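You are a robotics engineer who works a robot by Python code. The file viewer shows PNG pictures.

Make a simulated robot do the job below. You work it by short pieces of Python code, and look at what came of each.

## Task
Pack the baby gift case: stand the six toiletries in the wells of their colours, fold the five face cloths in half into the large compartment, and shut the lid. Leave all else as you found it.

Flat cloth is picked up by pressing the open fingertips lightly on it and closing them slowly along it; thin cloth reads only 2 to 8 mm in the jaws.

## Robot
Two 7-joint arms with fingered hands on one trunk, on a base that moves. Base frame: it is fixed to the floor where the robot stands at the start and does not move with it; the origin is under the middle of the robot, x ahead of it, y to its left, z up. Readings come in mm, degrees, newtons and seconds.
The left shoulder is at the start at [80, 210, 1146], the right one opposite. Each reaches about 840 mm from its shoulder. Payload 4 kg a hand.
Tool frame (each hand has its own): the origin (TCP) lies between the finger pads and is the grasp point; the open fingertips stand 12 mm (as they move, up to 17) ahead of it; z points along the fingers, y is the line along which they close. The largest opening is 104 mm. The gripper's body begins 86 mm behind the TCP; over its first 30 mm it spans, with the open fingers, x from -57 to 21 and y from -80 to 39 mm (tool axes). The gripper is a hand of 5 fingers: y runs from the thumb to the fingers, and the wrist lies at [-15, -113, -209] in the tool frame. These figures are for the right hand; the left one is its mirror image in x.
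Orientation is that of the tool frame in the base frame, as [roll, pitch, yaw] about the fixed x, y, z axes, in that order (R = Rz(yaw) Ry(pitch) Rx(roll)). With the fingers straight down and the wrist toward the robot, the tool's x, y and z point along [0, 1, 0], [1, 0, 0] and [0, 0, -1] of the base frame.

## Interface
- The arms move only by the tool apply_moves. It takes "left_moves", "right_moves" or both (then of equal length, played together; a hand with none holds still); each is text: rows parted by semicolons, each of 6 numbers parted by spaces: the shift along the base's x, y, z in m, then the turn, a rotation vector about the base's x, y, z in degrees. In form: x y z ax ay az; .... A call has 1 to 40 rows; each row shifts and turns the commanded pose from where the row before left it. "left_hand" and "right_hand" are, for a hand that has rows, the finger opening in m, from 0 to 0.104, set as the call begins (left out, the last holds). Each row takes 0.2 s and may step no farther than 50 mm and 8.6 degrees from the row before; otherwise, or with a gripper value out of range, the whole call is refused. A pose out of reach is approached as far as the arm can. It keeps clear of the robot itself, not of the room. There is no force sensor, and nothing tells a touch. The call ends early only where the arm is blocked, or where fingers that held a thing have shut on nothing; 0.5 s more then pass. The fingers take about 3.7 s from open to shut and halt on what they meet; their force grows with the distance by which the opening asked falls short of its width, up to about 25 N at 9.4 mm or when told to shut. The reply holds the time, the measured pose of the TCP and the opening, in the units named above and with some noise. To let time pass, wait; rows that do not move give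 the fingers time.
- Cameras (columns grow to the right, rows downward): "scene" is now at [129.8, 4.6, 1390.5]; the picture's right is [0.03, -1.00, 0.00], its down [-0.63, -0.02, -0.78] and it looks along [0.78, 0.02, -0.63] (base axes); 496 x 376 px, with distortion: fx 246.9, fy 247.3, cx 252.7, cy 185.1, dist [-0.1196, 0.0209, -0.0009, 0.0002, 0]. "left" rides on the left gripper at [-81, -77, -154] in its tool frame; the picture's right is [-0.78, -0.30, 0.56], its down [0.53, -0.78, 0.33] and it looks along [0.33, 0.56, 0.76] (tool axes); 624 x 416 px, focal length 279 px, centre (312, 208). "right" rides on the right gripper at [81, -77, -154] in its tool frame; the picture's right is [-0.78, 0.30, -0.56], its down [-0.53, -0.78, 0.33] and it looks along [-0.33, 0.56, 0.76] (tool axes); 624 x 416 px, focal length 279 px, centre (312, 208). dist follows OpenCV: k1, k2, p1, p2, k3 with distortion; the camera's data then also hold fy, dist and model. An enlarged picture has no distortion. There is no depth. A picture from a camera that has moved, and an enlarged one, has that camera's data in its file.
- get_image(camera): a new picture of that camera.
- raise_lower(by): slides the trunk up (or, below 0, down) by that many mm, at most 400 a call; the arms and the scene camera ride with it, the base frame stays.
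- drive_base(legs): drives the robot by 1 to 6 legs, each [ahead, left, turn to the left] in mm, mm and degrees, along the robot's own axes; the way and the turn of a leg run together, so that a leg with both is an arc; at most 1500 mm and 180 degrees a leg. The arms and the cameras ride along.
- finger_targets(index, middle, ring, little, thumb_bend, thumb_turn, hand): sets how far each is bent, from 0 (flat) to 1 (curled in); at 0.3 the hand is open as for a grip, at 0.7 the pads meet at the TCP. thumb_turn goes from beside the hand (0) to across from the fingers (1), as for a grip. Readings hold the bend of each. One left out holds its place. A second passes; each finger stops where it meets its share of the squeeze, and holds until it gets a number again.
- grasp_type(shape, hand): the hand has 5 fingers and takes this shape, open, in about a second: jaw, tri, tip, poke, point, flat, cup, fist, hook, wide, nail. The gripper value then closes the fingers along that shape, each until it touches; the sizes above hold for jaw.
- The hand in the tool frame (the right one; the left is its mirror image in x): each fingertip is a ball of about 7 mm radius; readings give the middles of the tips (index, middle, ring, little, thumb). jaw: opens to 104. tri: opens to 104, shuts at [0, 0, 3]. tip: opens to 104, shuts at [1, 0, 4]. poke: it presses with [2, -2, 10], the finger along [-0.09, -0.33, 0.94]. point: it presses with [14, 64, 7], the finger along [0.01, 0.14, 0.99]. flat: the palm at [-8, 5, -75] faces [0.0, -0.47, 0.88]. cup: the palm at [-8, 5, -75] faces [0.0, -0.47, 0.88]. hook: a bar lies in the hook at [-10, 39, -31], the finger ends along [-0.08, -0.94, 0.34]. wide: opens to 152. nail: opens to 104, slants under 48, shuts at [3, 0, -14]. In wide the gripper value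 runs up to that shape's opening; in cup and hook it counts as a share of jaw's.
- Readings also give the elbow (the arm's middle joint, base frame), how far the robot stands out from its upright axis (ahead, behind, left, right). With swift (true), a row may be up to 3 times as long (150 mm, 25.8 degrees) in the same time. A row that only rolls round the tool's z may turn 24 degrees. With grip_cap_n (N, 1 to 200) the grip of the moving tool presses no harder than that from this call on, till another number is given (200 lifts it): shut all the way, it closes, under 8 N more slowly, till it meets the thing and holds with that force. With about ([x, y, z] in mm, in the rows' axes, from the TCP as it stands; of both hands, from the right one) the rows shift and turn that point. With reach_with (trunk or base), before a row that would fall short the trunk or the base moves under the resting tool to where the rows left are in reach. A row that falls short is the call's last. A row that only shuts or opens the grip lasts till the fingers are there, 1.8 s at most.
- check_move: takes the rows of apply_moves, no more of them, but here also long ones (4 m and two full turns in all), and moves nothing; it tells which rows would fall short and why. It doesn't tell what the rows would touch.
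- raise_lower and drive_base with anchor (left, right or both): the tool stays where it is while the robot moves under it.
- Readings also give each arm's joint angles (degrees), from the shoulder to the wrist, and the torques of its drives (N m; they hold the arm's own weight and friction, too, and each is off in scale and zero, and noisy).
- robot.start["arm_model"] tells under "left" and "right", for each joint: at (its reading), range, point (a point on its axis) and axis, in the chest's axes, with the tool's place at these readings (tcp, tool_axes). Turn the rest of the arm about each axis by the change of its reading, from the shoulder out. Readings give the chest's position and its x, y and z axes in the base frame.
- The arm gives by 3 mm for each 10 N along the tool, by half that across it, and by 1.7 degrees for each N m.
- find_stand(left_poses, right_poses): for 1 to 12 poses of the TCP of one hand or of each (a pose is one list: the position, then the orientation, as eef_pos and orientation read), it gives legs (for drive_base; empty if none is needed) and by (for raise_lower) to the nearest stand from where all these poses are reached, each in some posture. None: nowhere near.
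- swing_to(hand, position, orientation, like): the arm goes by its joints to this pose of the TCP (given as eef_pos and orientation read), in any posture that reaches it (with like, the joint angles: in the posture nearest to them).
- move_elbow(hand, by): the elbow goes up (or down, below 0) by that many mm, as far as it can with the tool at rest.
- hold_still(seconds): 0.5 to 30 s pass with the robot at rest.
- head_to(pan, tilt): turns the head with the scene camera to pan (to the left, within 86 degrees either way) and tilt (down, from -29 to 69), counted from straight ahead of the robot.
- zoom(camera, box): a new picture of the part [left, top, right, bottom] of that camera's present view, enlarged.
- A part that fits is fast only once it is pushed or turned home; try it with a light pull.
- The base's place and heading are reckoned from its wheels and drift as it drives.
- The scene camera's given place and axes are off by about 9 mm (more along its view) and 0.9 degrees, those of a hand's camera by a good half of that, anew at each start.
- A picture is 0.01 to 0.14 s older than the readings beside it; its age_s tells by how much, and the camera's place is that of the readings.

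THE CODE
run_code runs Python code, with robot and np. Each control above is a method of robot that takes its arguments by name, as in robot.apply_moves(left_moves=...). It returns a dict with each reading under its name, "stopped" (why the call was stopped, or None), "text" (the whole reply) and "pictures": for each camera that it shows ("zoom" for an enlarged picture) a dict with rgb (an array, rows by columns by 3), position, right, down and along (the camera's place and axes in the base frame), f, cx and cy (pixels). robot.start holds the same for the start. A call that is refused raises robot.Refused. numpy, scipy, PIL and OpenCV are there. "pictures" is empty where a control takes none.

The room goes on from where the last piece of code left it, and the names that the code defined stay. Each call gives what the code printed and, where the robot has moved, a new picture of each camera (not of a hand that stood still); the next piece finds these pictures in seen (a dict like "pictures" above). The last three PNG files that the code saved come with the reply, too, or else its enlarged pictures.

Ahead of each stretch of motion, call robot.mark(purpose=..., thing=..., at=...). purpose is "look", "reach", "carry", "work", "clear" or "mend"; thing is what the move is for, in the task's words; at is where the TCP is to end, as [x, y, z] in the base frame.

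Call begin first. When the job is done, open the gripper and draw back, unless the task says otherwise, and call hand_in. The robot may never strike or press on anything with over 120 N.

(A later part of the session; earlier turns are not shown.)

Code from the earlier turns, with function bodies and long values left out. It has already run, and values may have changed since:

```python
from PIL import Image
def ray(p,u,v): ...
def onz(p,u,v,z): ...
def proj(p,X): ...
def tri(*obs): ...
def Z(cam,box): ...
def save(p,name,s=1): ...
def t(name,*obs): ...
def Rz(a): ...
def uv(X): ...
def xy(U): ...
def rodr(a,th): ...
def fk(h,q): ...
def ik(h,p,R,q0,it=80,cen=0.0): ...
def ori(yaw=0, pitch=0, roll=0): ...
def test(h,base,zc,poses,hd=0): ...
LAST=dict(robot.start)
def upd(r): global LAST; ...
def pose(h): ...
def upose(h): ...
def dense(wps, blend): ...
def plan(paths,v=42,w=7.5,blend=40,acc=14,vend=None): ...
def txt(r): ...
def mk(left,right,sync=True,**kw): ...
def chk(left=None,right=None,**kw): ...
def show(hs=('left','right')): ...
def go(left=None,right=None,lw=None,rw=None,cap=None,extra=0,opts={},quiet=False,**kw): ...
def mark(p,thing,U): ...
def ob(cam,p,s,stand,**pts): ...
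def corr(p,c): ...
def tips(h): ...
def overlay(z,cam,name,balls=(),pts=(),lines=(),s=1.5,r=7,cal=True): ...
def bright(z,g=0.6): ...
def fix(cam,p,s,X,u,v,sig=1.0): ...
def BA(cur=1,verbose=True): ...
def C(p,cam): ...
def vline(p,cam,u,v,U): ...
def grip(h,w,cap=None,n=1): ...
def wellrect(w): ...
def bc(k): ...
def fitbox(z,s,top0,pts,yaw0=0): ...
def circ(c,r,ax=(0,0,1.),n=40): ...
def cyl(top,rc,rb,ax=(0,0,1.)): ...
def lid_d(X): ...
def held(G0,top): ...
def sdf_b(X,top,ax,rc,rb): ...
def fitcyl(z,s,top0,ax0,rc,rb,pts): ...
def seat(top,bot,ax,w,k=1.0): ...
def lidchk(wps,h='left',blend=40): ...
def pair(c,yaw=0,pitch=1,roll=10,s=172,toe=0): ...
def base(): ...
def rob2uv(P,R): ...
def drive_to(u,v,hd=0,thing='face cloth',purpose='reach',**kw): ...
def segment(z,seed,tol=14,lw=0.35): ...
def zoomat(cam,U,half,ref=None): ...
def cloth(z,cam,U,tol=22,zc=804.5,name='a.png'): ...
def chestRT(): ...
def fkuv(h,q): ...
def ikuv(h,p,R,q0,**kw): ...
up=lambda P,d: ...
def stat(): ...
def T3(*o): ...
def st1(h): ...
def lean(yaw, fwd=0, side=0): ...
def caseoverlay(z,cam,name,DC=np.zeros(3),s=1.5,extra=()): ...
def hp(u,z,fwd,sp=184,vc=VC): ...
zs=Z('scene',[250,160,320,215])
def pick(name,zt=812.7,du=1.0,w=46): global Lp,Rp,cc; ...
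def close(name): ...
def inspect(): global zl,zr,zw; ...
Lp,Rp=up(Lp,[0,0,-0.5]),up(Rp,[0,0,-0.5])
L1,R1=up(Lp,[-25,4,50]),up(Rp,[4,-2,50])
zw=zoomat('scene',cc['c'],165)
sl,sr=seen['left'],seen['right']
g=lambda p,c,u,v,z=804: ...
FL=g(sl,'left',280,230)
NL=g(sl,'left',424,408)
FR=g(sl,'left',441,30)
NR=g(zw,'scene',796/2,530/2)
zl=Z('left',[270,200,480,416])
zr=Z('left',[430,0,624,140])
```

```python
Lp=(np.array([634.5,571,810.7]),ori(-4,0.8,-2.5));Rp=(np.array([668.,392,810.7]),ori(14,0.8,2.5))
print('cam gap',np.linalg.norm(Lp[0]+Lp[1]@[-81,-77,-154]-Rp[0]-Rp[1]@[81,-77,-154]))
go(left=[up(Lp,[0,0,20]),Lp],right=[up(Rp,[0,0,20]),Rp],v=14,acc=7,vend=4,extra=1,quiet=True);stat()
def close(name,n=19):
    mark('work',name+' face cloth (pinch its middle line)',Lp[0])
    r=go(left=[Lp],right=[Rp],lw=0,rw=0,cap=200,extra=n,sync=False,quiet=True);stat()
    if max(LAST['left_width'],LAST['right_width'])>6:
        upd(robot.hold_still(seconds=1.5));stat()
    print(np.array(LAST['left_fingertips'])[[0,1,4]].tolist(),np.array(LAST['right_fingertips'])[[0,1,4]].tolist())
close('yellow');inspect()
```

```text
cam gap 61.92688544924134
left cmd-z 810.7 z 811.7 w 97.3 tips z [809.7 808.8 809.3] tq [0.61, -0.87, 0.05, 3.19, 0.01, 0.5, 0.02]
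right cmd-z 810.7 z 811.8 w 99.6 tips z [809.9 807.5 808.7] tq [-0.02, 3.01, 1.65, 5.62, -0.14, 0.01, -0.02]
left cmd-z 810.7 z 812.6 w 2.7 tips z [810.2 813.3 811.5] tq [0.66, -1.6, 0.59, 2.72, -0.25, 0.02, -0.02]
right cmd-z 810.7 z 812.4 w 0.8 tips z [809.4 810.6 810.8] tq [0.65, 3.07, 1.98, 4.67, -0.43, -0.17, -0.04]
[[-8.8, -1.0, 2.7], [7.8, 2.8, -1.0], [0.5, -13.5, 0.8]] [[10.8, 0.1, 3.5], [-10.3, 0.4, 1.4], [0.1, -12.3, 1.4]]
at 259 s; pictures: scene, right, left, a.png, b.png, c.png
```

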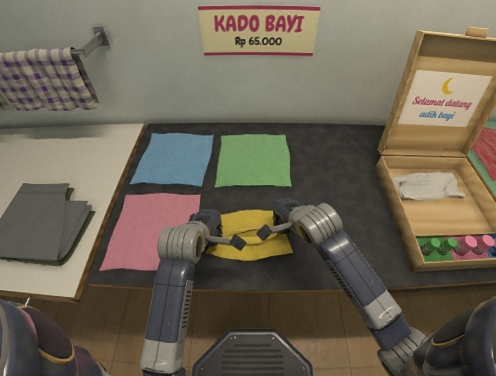

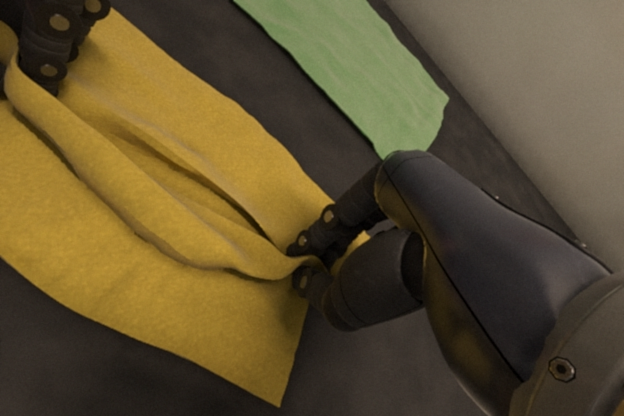

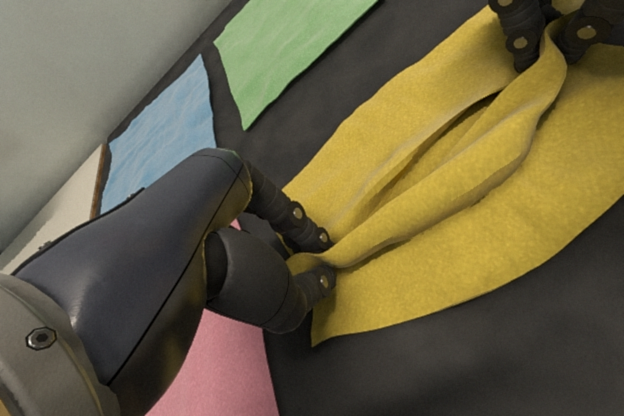

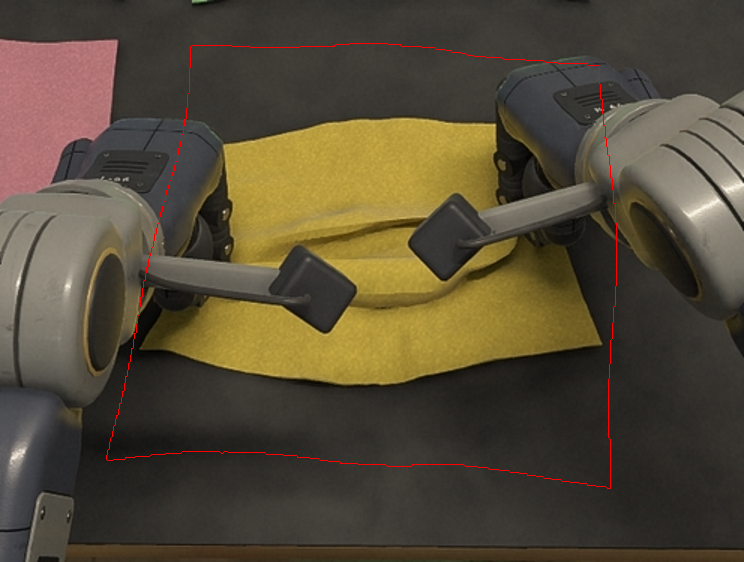

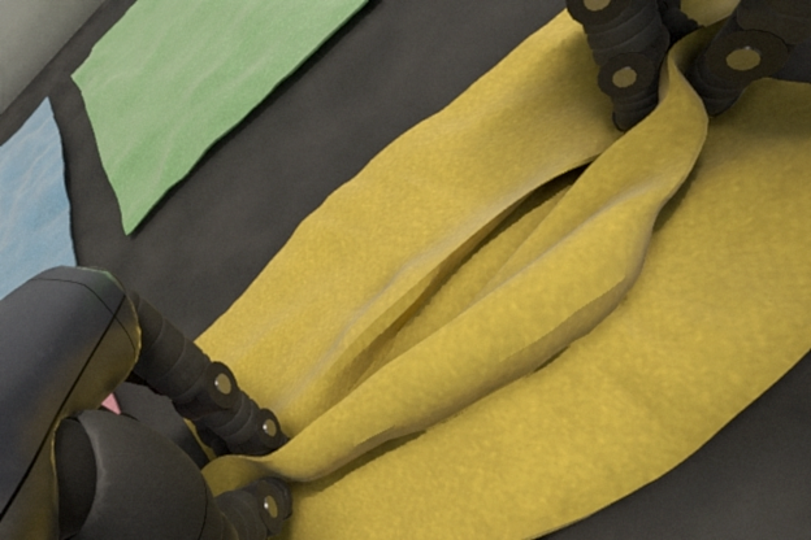

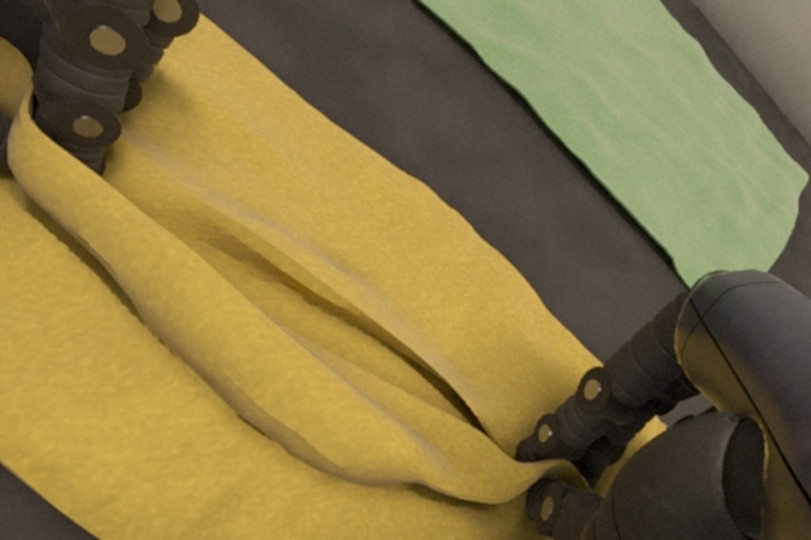

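```python
b,h=base()
PK=dict(pitch=8,roll=2.5,s=190,toe=9)
L2,R2=pair((690,b[1],985),**PK)
mark('work','yellow face cloth (lift it by its middle so it folds in half)',L2[0])
go(left=[up(Lp,[8,2,70]),L2],right=[up(Rp,[0,-2,70]),R2],v=24,acc=7,extra=2,quiet=True);stat()
def look3(n1='a.png'):
    global zs,zl,zr
    zs=Z('scene',[185,130,325,250]);save(bright(zs,0.9),'a.png',1.5)
    zl=Z('left',[300,0,624,330]);zr=Z('right',[0,0,324,330]);save(bright(zl,0.8),'b.png',1.3);save(bright(zr,0.7),'c.png',1.3)
look3()
```

```text
left cmd-z 985.0 z 983.0 w 2.3 tips z [980.1 983.2 980.4] tq [1.6, 5.76, 4.22, 2.27, -0.83, 0.85, -0.03]
right cmd-z 985.0 z 983.6 w 0.4 tips z [980.6 981.8 980.6] tq [1.05, 7.44, 3.4, 4.17, -0.85, 0.24, -0.07]
at 262 s; pictures: scene, right, left, a.png, b.png, c.png
```

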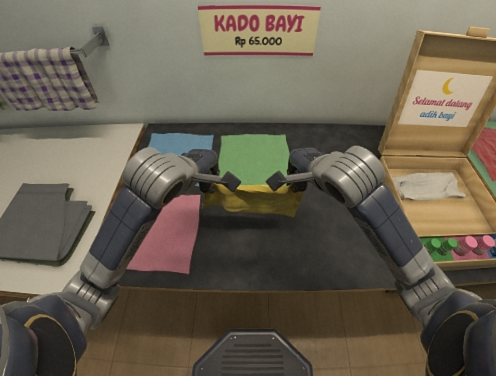

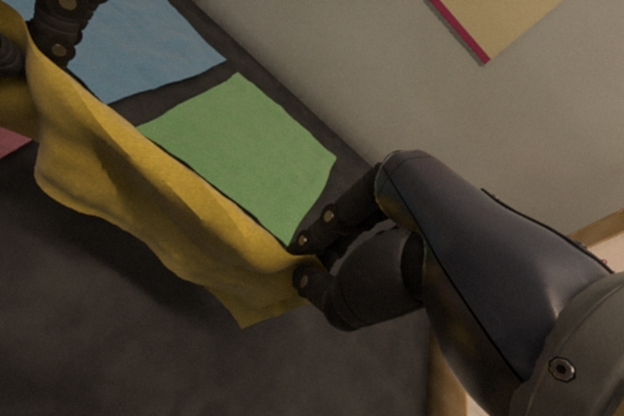

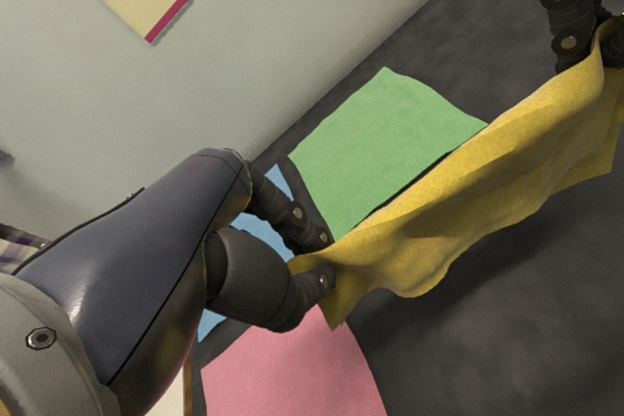

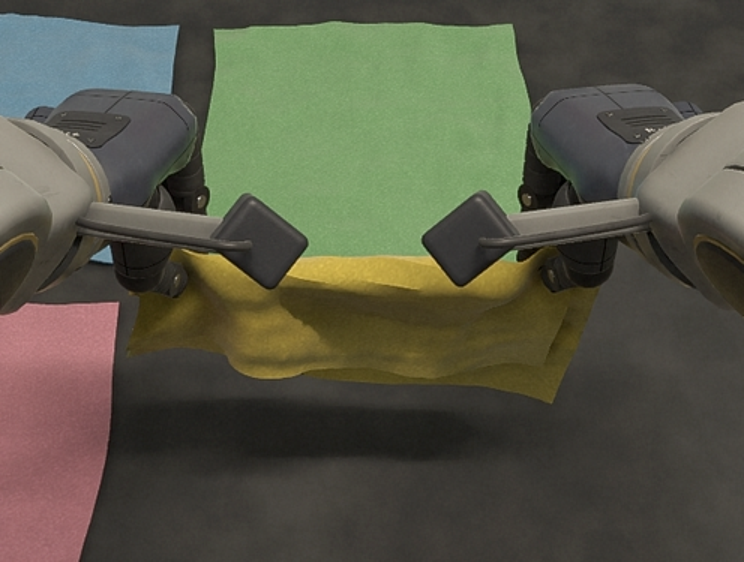

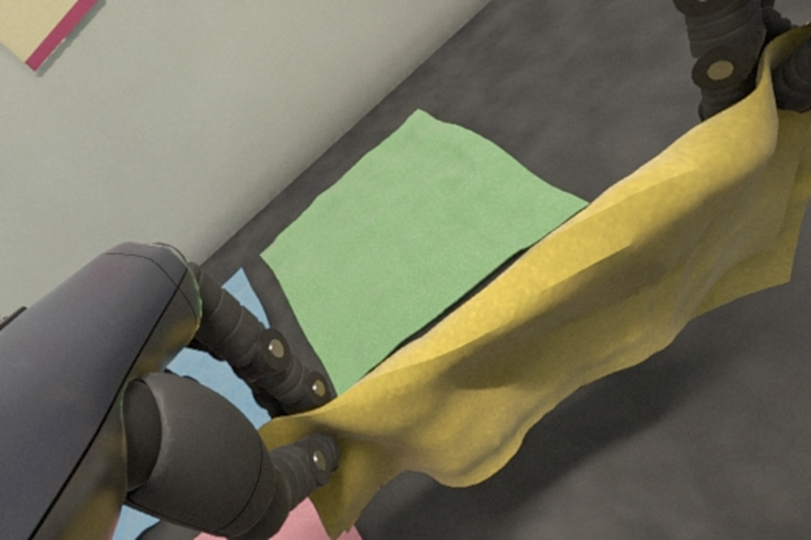

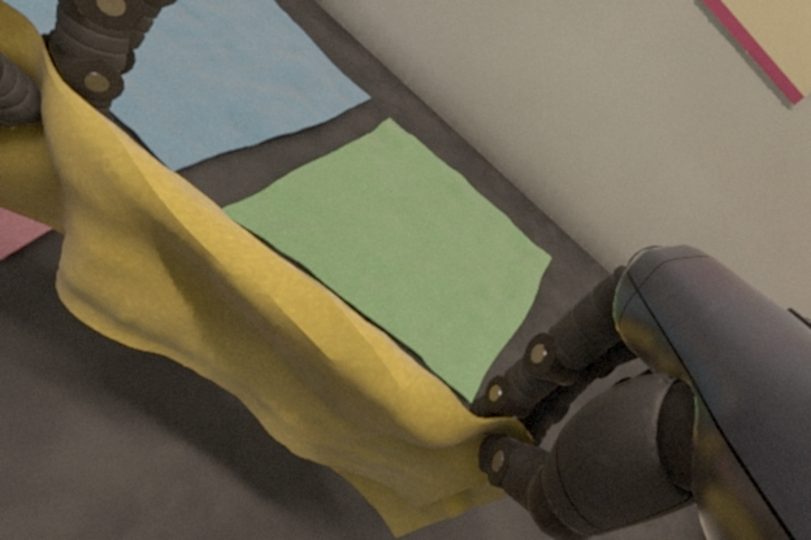

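```python
z1=Z('scene',[255,175,315,225]);z2=Z('scene',[195,175,255,225]);z3=Z('left',[290,230,430,350]);z4=Z('right',[190,230,330,350]);z5=Z('left',[500,60,624,220])
def sheet(items,name,cols=2):
    ims=[Image.fromarray(bright(z,g)['rgb']).resize((int(z['rgb'].shape[1]*s),int(z['rgb'].shape[0]*s)),Image.BICUBIC) for z,g,s in items]
    w=max(i.width for i in ims);hh=max(i.height for i in ims);S=Image.new('RGB',(w*cols,hh*((len(ims)+cols-1)//cols)))
    for k,i in enumerate(ims):S.paste(i,(w*(k%cols),hh*(k//cols)))
    S.save(name)
sheet([(z2,0.7,1),(z1,0.7,1)],'a.png');sheet([(z3,0.6,1),(z4,0.55,1)],'b.png');save(bright(z5,0.6),'c.png')
print('R far',T3((zs,'scene',1.5,553,404),(zr,'right',1.3,398,537),(zl,'left',1.3,790,283)))
print('L',T3((zs,'scene',1.5,127,355),(zl,'left',1.3,337,540)));show()
```

```text
R far (array([673.9, 359. , 861.3]), [1.3, 0.9, 1.5])
L (array([668.3, 596.5, 924.8]), [0.3, 0.3])
left uvz [689.6 563.5 983. ] z [0.13, -0.07, -0.99] y [0.98, -0.15, 0.14] w 2.3 q [33.0, 35.0, -60.0, 121.0, 14.0, -94.0, 32.0] elb [430. 785. 963.]
right uvz [690.6 373.5 983.6] z [0.13, 0.06, -0.99] y [0.98, 0.15, 0.14] w 0.4 q [38.0, 38.0, -64.0, 121.0, 17.0, -93.0, 35.0] elb [435. 138. 974.]
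at 262 s; pictures: a.png, b.png, c.png
```

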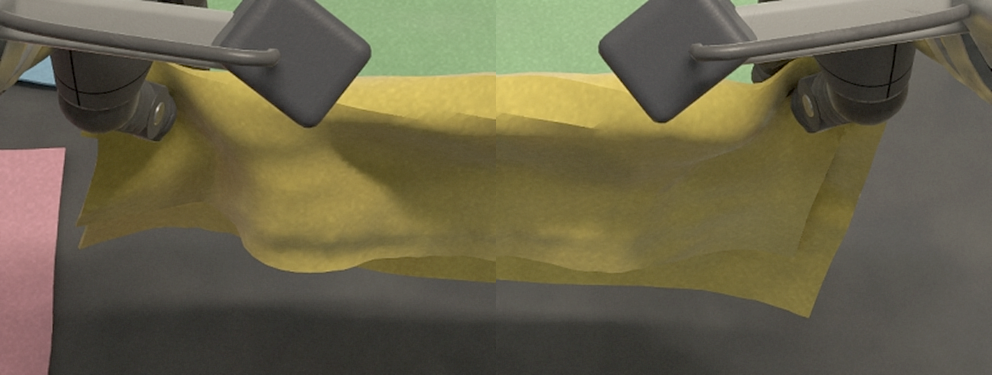

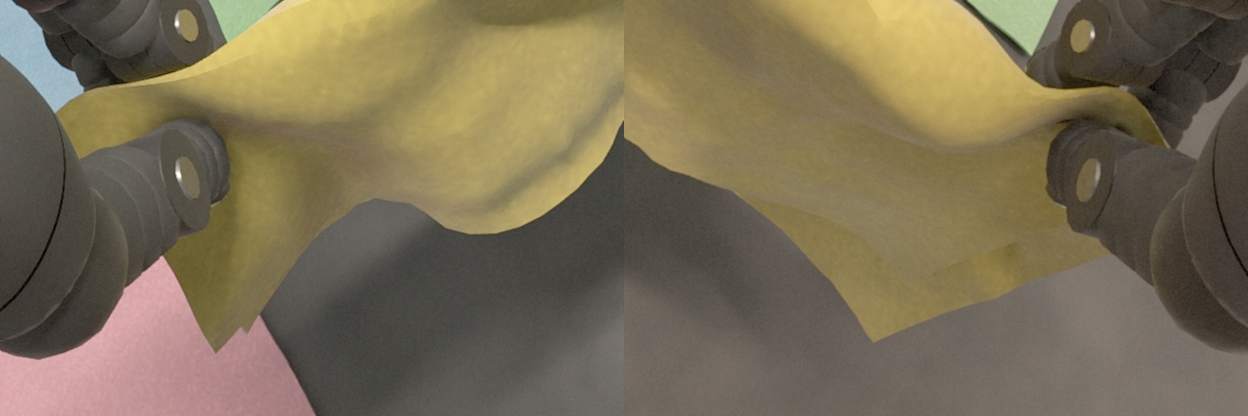

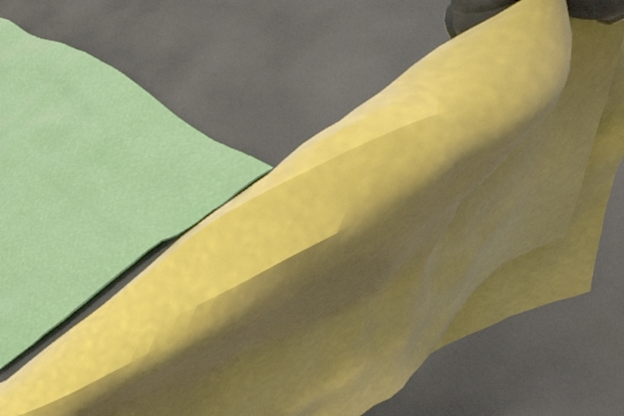

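```python
PK=dict(roll=2.5,s=190,toe=9)
vc=b[1]
path=[pair((610,vc,945),pitch=5,**PK),pair((625,vc,905),pitch=2,**PK),pair((690,vc,845),pitch=-4,**PK),pair((722,vc,822),pitch=-6,**PK)]
chk(left=[a for a,_ in path],right=[x for _,x in path])
mark('mend','yellow face cloth (halves uneven; lay it down to take it by an edge)',path[-1][0][0])
go(left=[a for a,_ in path],right=[x for _,x in path],v=22,acc=7,blend=25,quiet=True)
def release(w,n=4):
    r=upd(robot.apply_moves(left_moves=txt(np.zeros((n,6))),right_moves=txt(np.zeros((n,6))),left_hand=w/1000,right_hand=w/1000));print(r['stopped'],r['left_width'],r['right_width'])
release(40)
path=[pair((735,vc,870),pitch=0,**PK),pair((660,vc,905),pitch=1,roll=0,s=250,toe=9)]
go(left=[a for a,_ in path],right=[x for _,x in path],v=28,acc=8,blend=25,lw=46,rw=46,quiet=True)
zw=zoomat('scene',(670,vc,804),150);save(zw,'a.png',2)
```

```text
8 rows: every row is in reach
left fingertips at the last pose, as now bent (base frame): [[463.0, 782.0, 819.0], [462.0, 798.0, 821.0], [458.0, 819.0, 886.0], [455.0, 830.0, 890.0], [449.0, 788.0, 822.0]]
right fingertips at the last pose, as now bent (base frame): [[527.0, 623.0, 819.0], [538.0, 607.0, 819.0], [549.0, 592.0, 885.0], [554.0, 581.0, 890.0], [522.0, 609.0, 822.0]]
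None 40.5 40.9
at 269 s; pictures: scene, right, left, a.png
```

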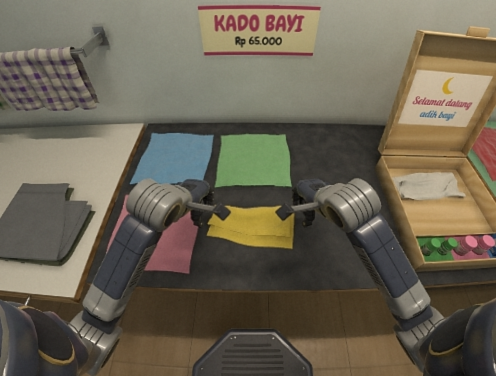

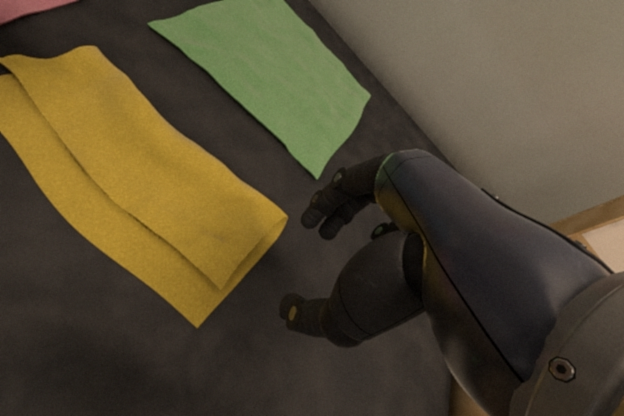

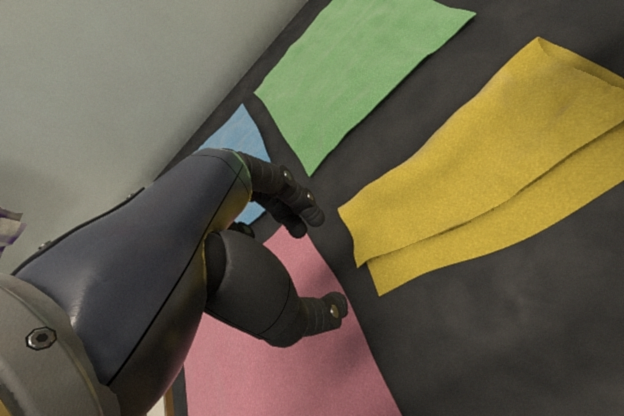

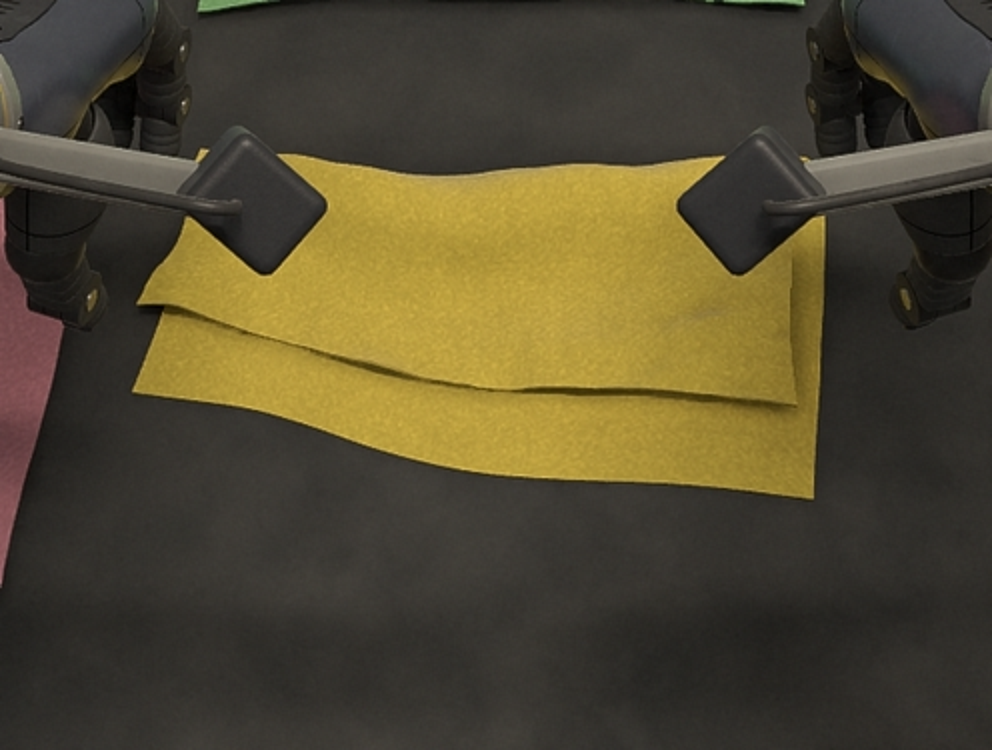

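```python
sl,sr=seen['left'],seen['right']
zl=Z('left',[320,180,470,310]);zr=Z('right',[0,20,150,130]);zr2=Z('right',[170,190,310,335])
save(bright(zl,0.8),'a.png',1.5);save(bright(zr,0.7),'b.png',1.5);save(bright(zr2,0.7),'c.png',1.5)
print('topL',T3((zw,'scene',2,136,304),(sl,'left',1,357,267)),'lowL',T3((zw,'scene',2,132,391),(sl,'left',1,379,296)),'farL',T3((zw,'scene',2,202,149),(sl,'left',1,338,208)))
print('topR',T3((zw,'scene',2,798,406),(sr,'right',1,219,290)),'lowR',T3((zw,'scene',2,814,499),(sr,'right',1,196,328)),'farR',T3((sl,'left',1,539,37),(sr,'right',1,288,218)))
```

```text
topL (array([684.1, 605.3, 799.9]), [0.2, 0.2]) lowL (array([648.8, 602.5, 799.7]), [0.0, 0.0]) farL (array([739.4, 582.9, 820.3]), [0.4, 0.4])
topR (array([640.3, 364.7, 805. ]), [0.9, 0.9]) lowR (array([607.6, 361.4, 800.3]), [0.7, 0.7]) farR (array([739.5, 351.1, 812.2]), [0.1, 0.1])
at 269 s; pictures: a.png, b.png, c.png
```

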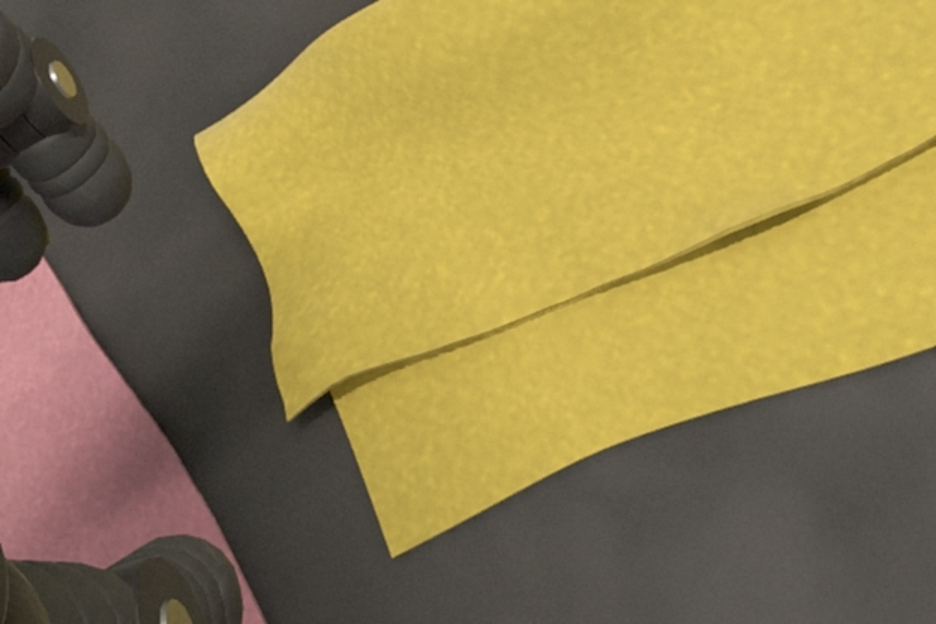

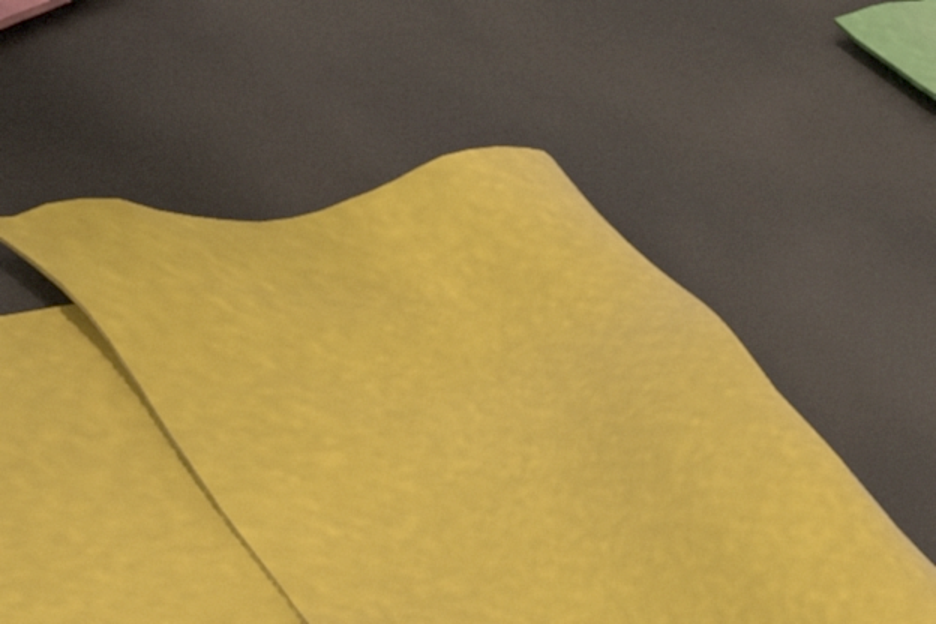

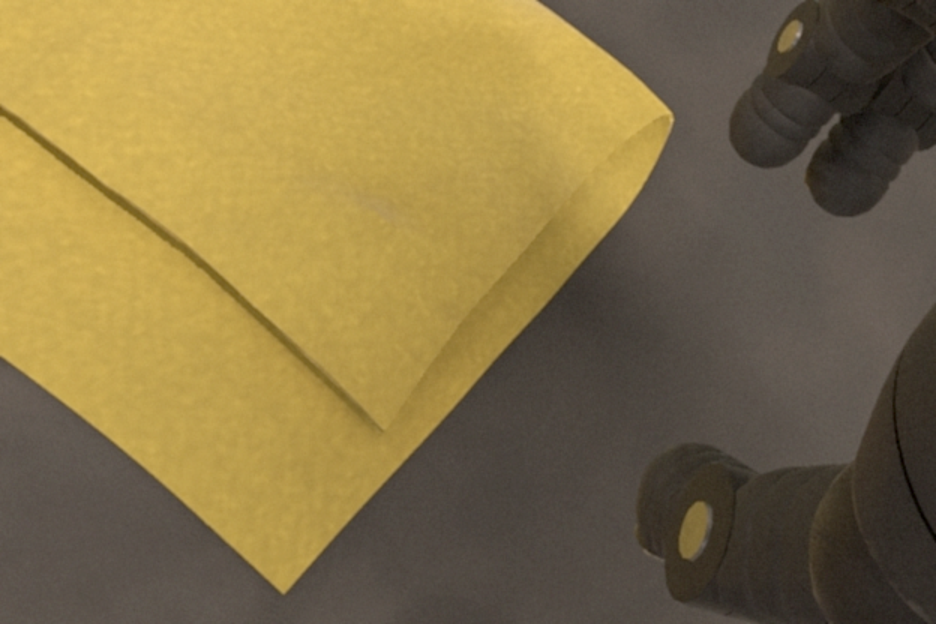

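```python
for nm,(u,v) in dict(corner=(136,304),e1=(200,313),e2=(300,345),e3=(400,373),e4=(600,388)).items():
    print(nm,[(z,(proj(C(zr,'right'),onz(C(zw,'scene'),u/2,v/2,z))[0]*1.5).round().tolist()) for z in(802,808,814,820)],uv(onz(C(zw,'scene'),u/2,v/2,811)))
print(T3((zw,'scene',2,136,304),(zl,'left',1.5,289,421)),T3((zw,'scene',2,132,391),(zl,'left',1.5,392,557)),T3((zw,'scene',2,798,406),(zr2,'right',1.5,383,430)),T3((zw,'scene',2,814,499),(zr2,'right',1.5,285,595)))
```

```text
corner [(802, [1.0, 231.0]), (808, [-29.0, 213.0]), (814, [-61.0, 193.0]), (820, [-96.0, 173.0])] [677.9 602.7 811. ]
e1 [(802, [146.0, 377.0]), (808, [119.0, 362.0]), (814, [90.0, 346.0]), (820, [60.0, 330.0])] [674.2 579.  811. ]
e2 [(802, [313.0, 623.0]), (808, [290.0, 614.0]), (814, [265.0, 603.0]), (820, [239.0, 592.0])] [661.3 541.7 811. ]
e3 [(802, [486.0, 855.0]), (808, [466.0, 850.0]), (814, [445.0, 845.0]), (820, [423.0, 839.0])] [650.3 505.4 811. ]
e4 [(802, [900.0, 1214.0]), (808, [889.0, 1216.0]), (814, [877.0, 1218.0]), (820, [865.0, 1220.0])] [644.5 434.3 811. ]
(array([681.3, 604. , 804.5]), [0.1, 0.1]) (array([648.6, 602.4, 800. ]), [0.1, 0.1]) (array([641.6, 363.8, 802.5]), [0.5, 0.5]) (array([608. , 360.7, 799.4]), [0.1, 0.1])
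at 269 s; pictures: none, as the robot has not moved
```

```python
Lp=(np.array([697,569,815.2]),ori(-18,0.8,0));Rp=(np.array([674.,389,813.6]),ori(8,0.8,0))
mark('mend','yellow face cloth (take its top edge)',Lp[0])
go(left=[up(Lp,[0,0,30]),Lp],right=[up(Rp,[0,0,30]),Rp],lw=38,rw=42,v=24,acc=8,vend=5,extra=1,quiet=True);stat()
close('yellow',9)
go(left=[up(Lp,[-2,3,35])],right=[up(Rp,[0,-2,35])],v=10,acc=6,quiet=True)
zl=Z('left',[300,0,624,330]);zr=Z('right',[0,0,324,330]);save(bright(zl,0.8),'b.png',1.3);save(bright(zr,0.7),'c.png',1.3)
```

```text
left cmd-z 815.2 z 815.5 w 38.2 tips z [811.9 812.1 812.9] tq [0.76, 3.15, 2.99, 3.84, -0.14, 0.77, 0.12]
right cmd-z 813.6 z 813.7 w 41.8 tips z [810.2 810.7 811.1] tq [-0.27, 3.94, 2.34, 6.05, -0.27, 0.12, -0.01]
left cmd-z 815.2 z 815.5 w 0.0 tips z [812.6 811.4 813.6] tq [0.31, 3.32, 2.66, 3.67, 0.0, 0.89, 0.09]
right cmd-z 813.6 z 815.5 w 0.0 tips z [811.4 811.7 812.5] tq [0.01, 2.95, 1.55, 4.92, -0.08, 0.02, 0.03]
[[-9.1, -1.2, 2.9], [8.8, 5.5, 4.2], [-1.1, -1.0, 1.9]] [[8.4, 2.1, 4.1], [-9.9, 1.8, 3.8], [-1.2, -6.6, 2.9]]
at 277 s; pictures: scene, right, left, b.png, c.png
```

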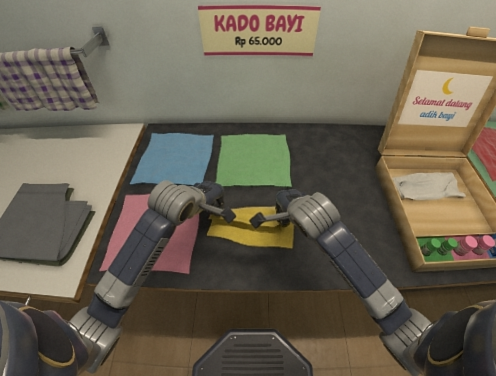

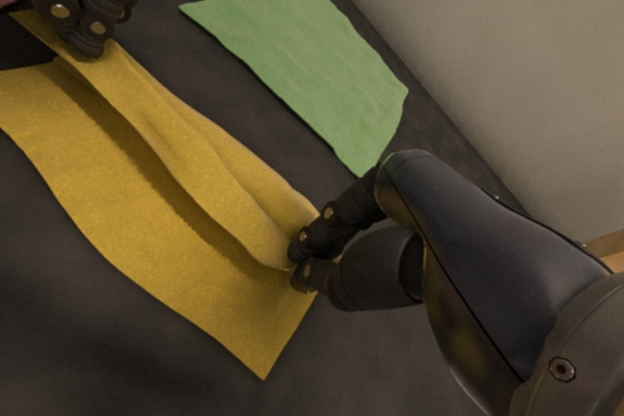

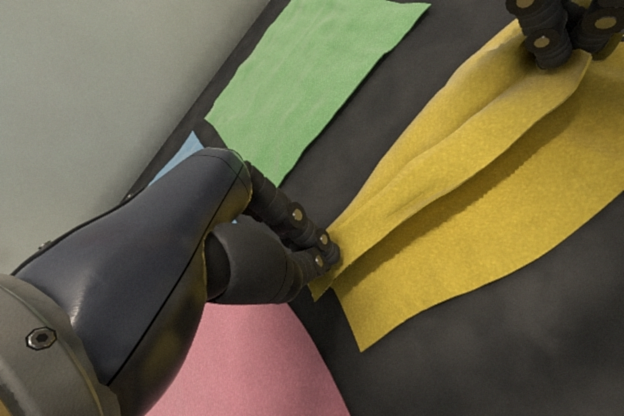

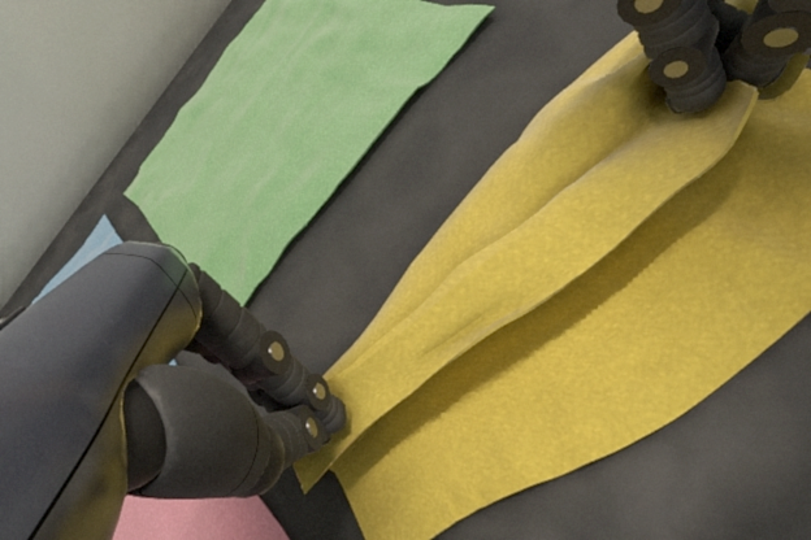

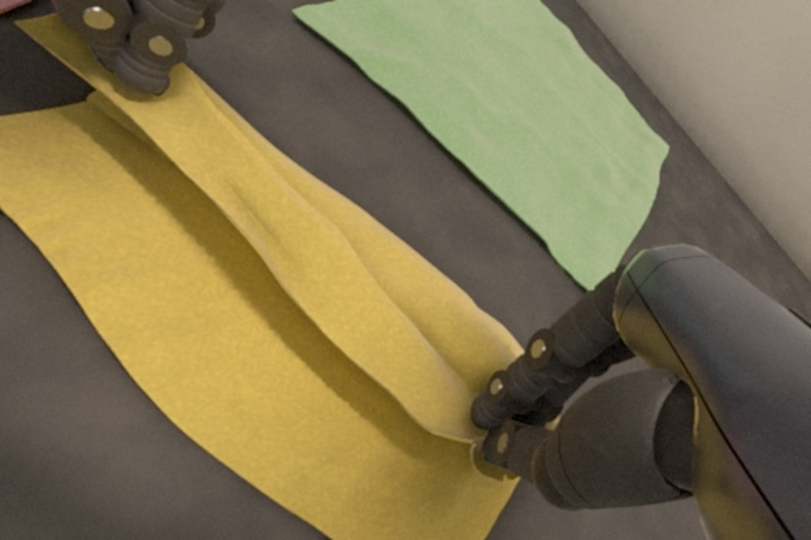

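```python
print(T3((zl,'left',1.3,305,492),(zr,'right',1.3,16,20)));show(['left'])
z1=Z('right',[0,0,130,100]);save(bright(z1,0.6),'a.png',1.4)
z2=Z('left',[270,220,380,320]);save(bright(z2,0.6),'b.png',1.4)
```

```text
(array([680.4, 592.4, 841.1]), [0.1, 0.1])
left uvz [695.6 571.5 849.8] z [0.01, -0.01, -1.0] y [0.95, -0.3, 0.02] w 0.0 q [49.0, 22.0, -74.0, 106.0, 14.0, -74.0, 14.0] elb [359. 775. 936.]
at 277 s; pictures: a.png, b.png
```

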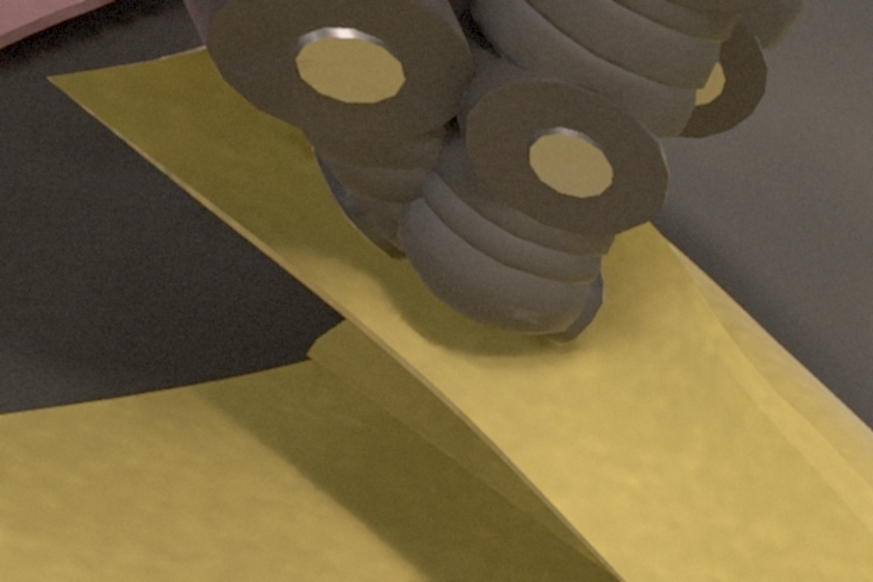

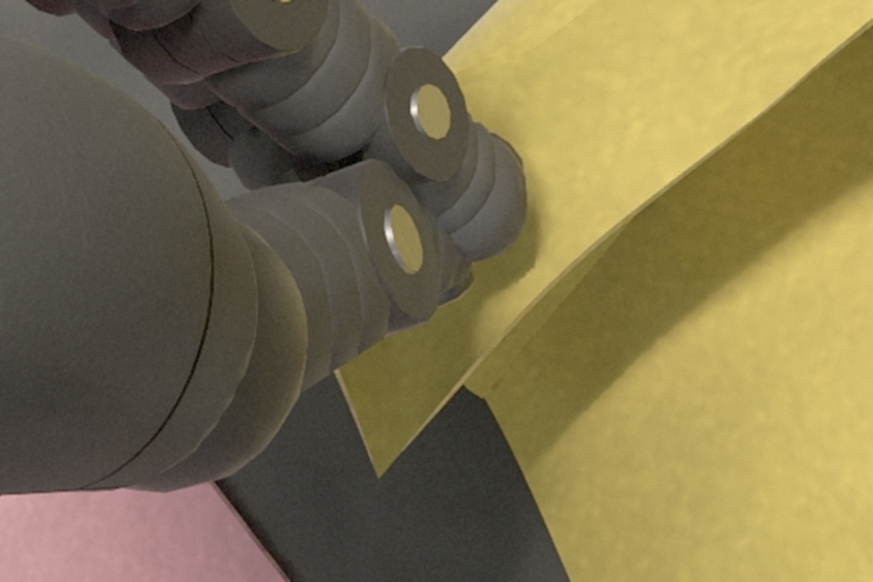

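```python
PC=dict(roll=4,s=186,toe=12)
L2,R2=pair((700,478,940),pitch=4,**PC)
mark('carry','yellow face cloth (lift it by one edge)',(715,571,1105))
go(left=[L2],right=[R2],v=14,acc=7,quiet=True)
look3()
```

```text
at 279 s; pictures: scene, right, left, a.png, b.png, c.png
```

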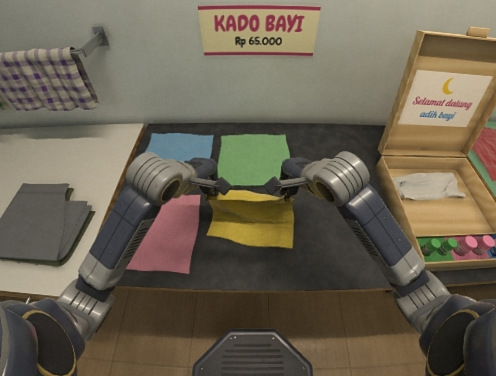

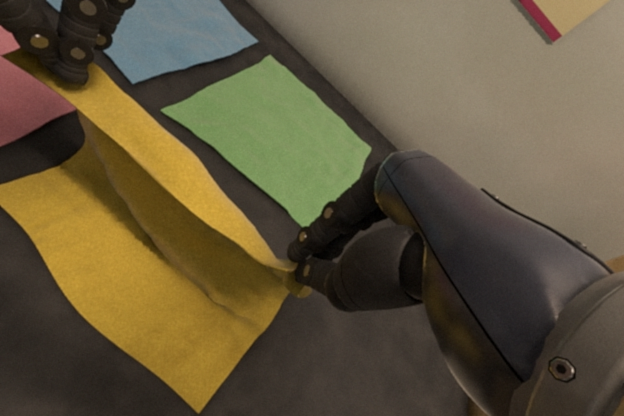

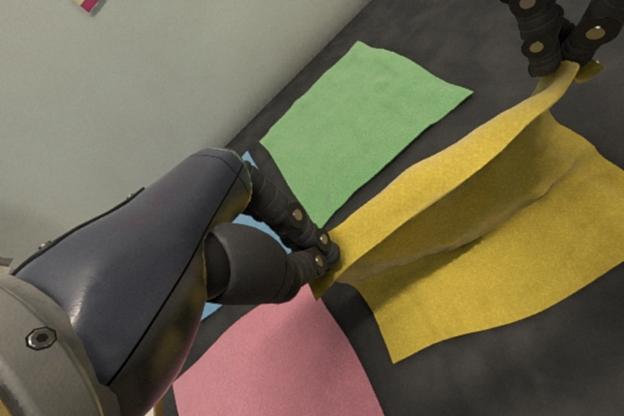

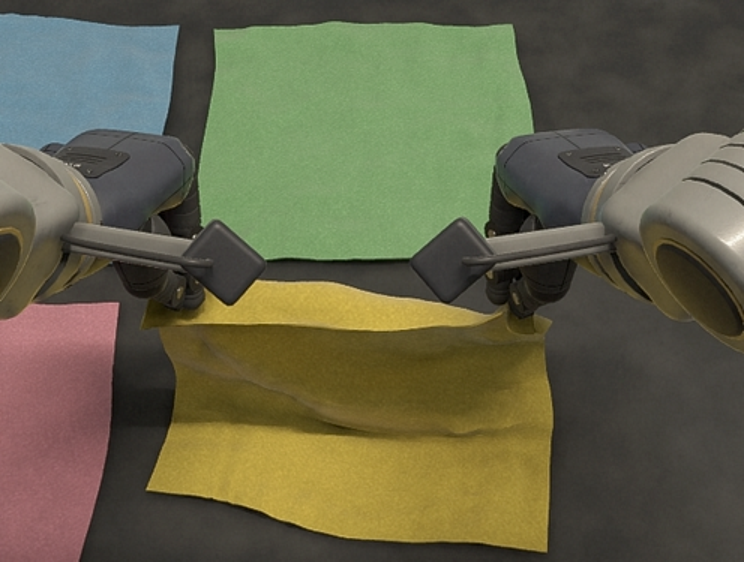

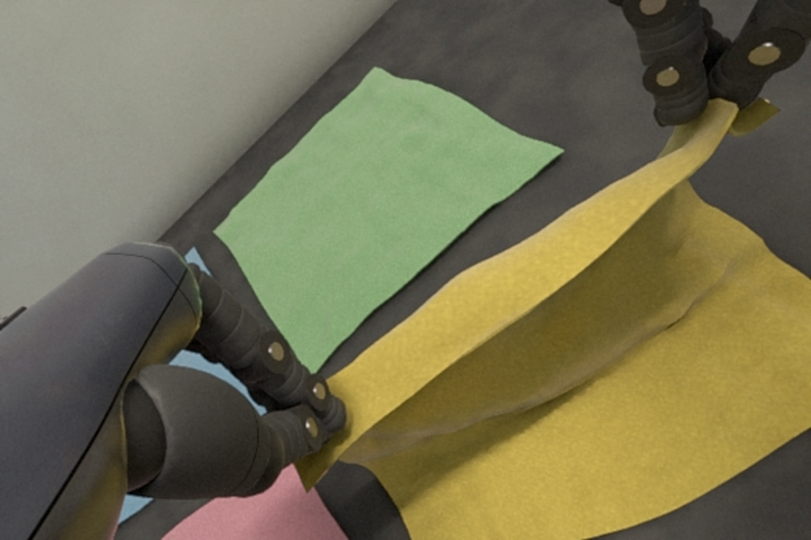

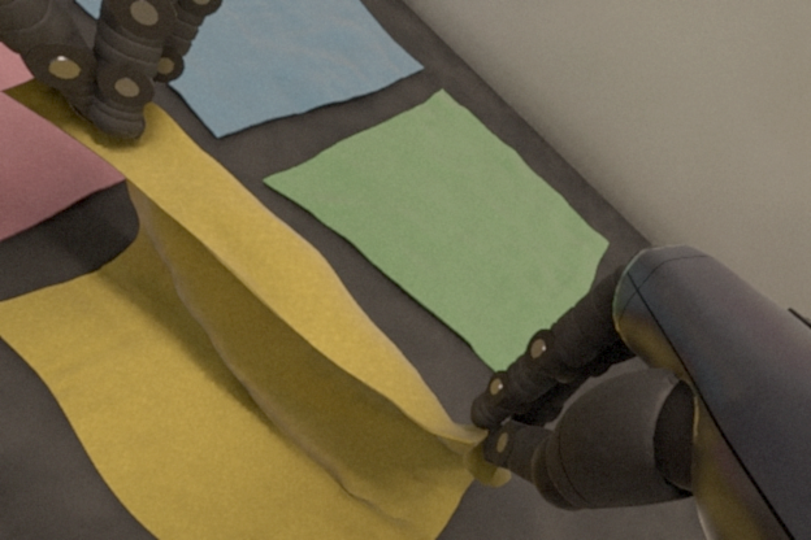

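```python
b,h=base()
L2,R2=pair((715,b[1],1118),pitch=22,**PC)
chk(left=[L2],right=[R2])
go(left=[L2],right=[R2],v=26,acc=9,extra=1,quiet=True)
zs=Z('scene',[185,90,325,250]);save(bright(zs,0.9),'x.png',1.5)
ok=LAST['left_width']<6
def hanging(color_pt):
    return None
sl,sr=seen['left'],seen['right']
```

```text
7 rows: every row is in reach
left fingertips at the last pose, as now bent (base frame): [[459.0, 777.0, 1116.0], [463.0, 795.0, 1117.0], [424.0, 810.0, 1176.0], [419.0, 822.0, 1179.0], [457.0, 785.0, 1116.0]]
right fingertips at the last pose, as now bent (base frame): [[524.0, 623.0, 1115.0], [532.0, 607.0, 1113.0], [518.0, 574.0, 1176.0], [523.0, 562.0, 1179.0], [522.0, 609.0, 1112.0]]
at 282 s; pictures: scene, right, left, x.png
```

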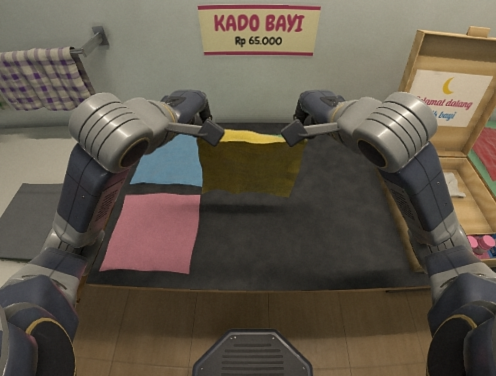

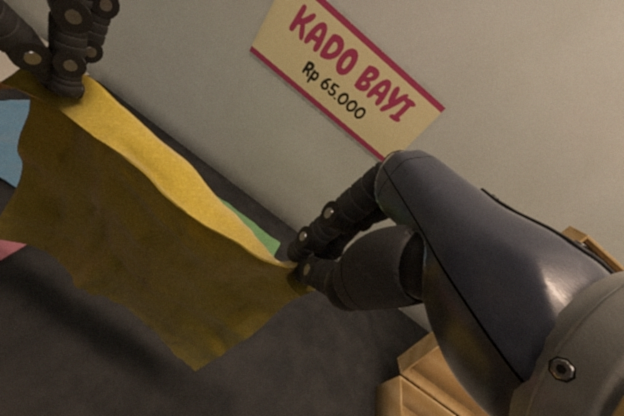

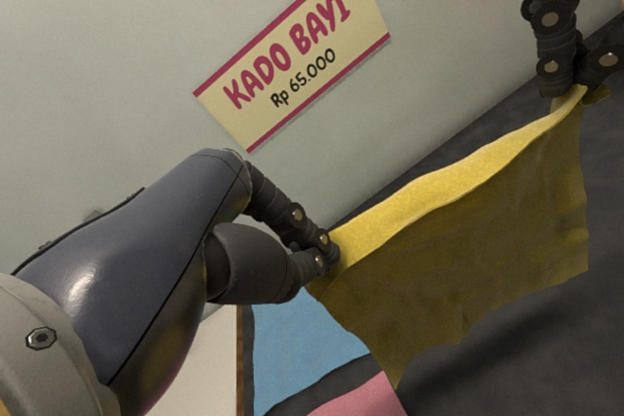

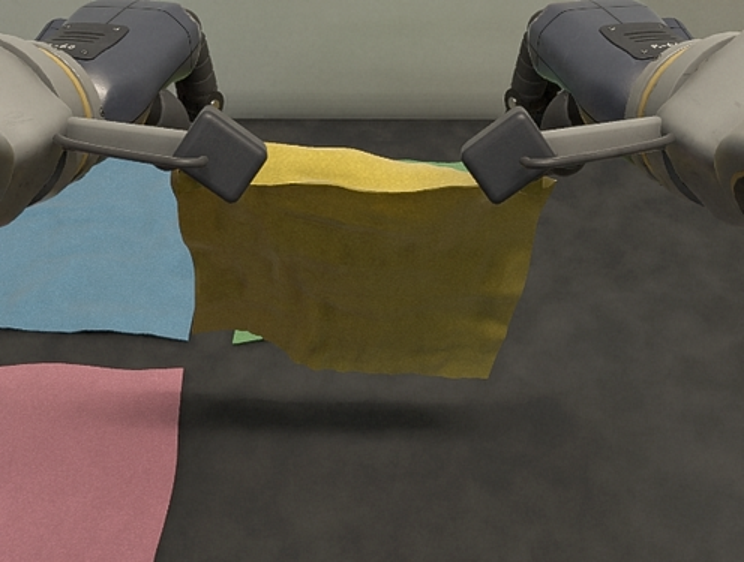

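```python
print('R',T3((zs,'scene',1.5,488,378),(sl,'left',1,588,270),(sr,'right',1,195,370)))
print('L',T3((zs,'scene',1.5,193,335),(sl,'left',1,397,391)))
print('mid',T3((zs,'scene',1.5,300,366),(sl,'left',1,465,335)))
print('held L',T3((zs,'scene',1.5,172,171),(sl,'left',1,313,302)),'held R',T3((zs,'scene',1.5,557,181),(sl,'left',1,610,92)));show()
z1=Z('right',[0,60,220,380]);save(bright(z1,0.5),'a.png',1.4)
z2=Z('left',[290,200,520,416]);save(bright(z2,0.5),'b.png',1.4)
z3=Z('scene',[190,125,260,200]);save(bright(z3,0.55),'c.png',1.5)
```

```text
R (array([ 615.8,  435. , 1003.3]), [45.4, 58.5, 15.9])
L (array([ 603.2,  542.3, 1088.3]), [16.5, 16.5])
mid (array([ 605.4,  514.8, 1063.1]), [10.4, 10.4])
held L (array([ 535.1,  497.2, 1246.8]), [35.6, 35.6]) held R (array([ 668. ,  407.9, 1059.9]), [78.4, 78.4])
left uvz [ 715.6  562.  1117.8] z [0.36, -0.15, -0.92] y [0.91, -0.16, 0.38] w 0.0 q [28.0, 55.0, -48.0, 124.0, 26.0, -97.0, 38.0] elb [ 504.  807. 1031.]
right uvz [ 715.2  376.  1117.5] z [0.35, 0.14, -0.93] y [0.91, 0.17, 0.37] w 0.0 q [31.0, 56.0, -50.0, 124.0, 28.0, -96.0, 39.0] elb [ 504.  123. 1038.]
at 285 s; pictures: a.png, b.png, c.png
```

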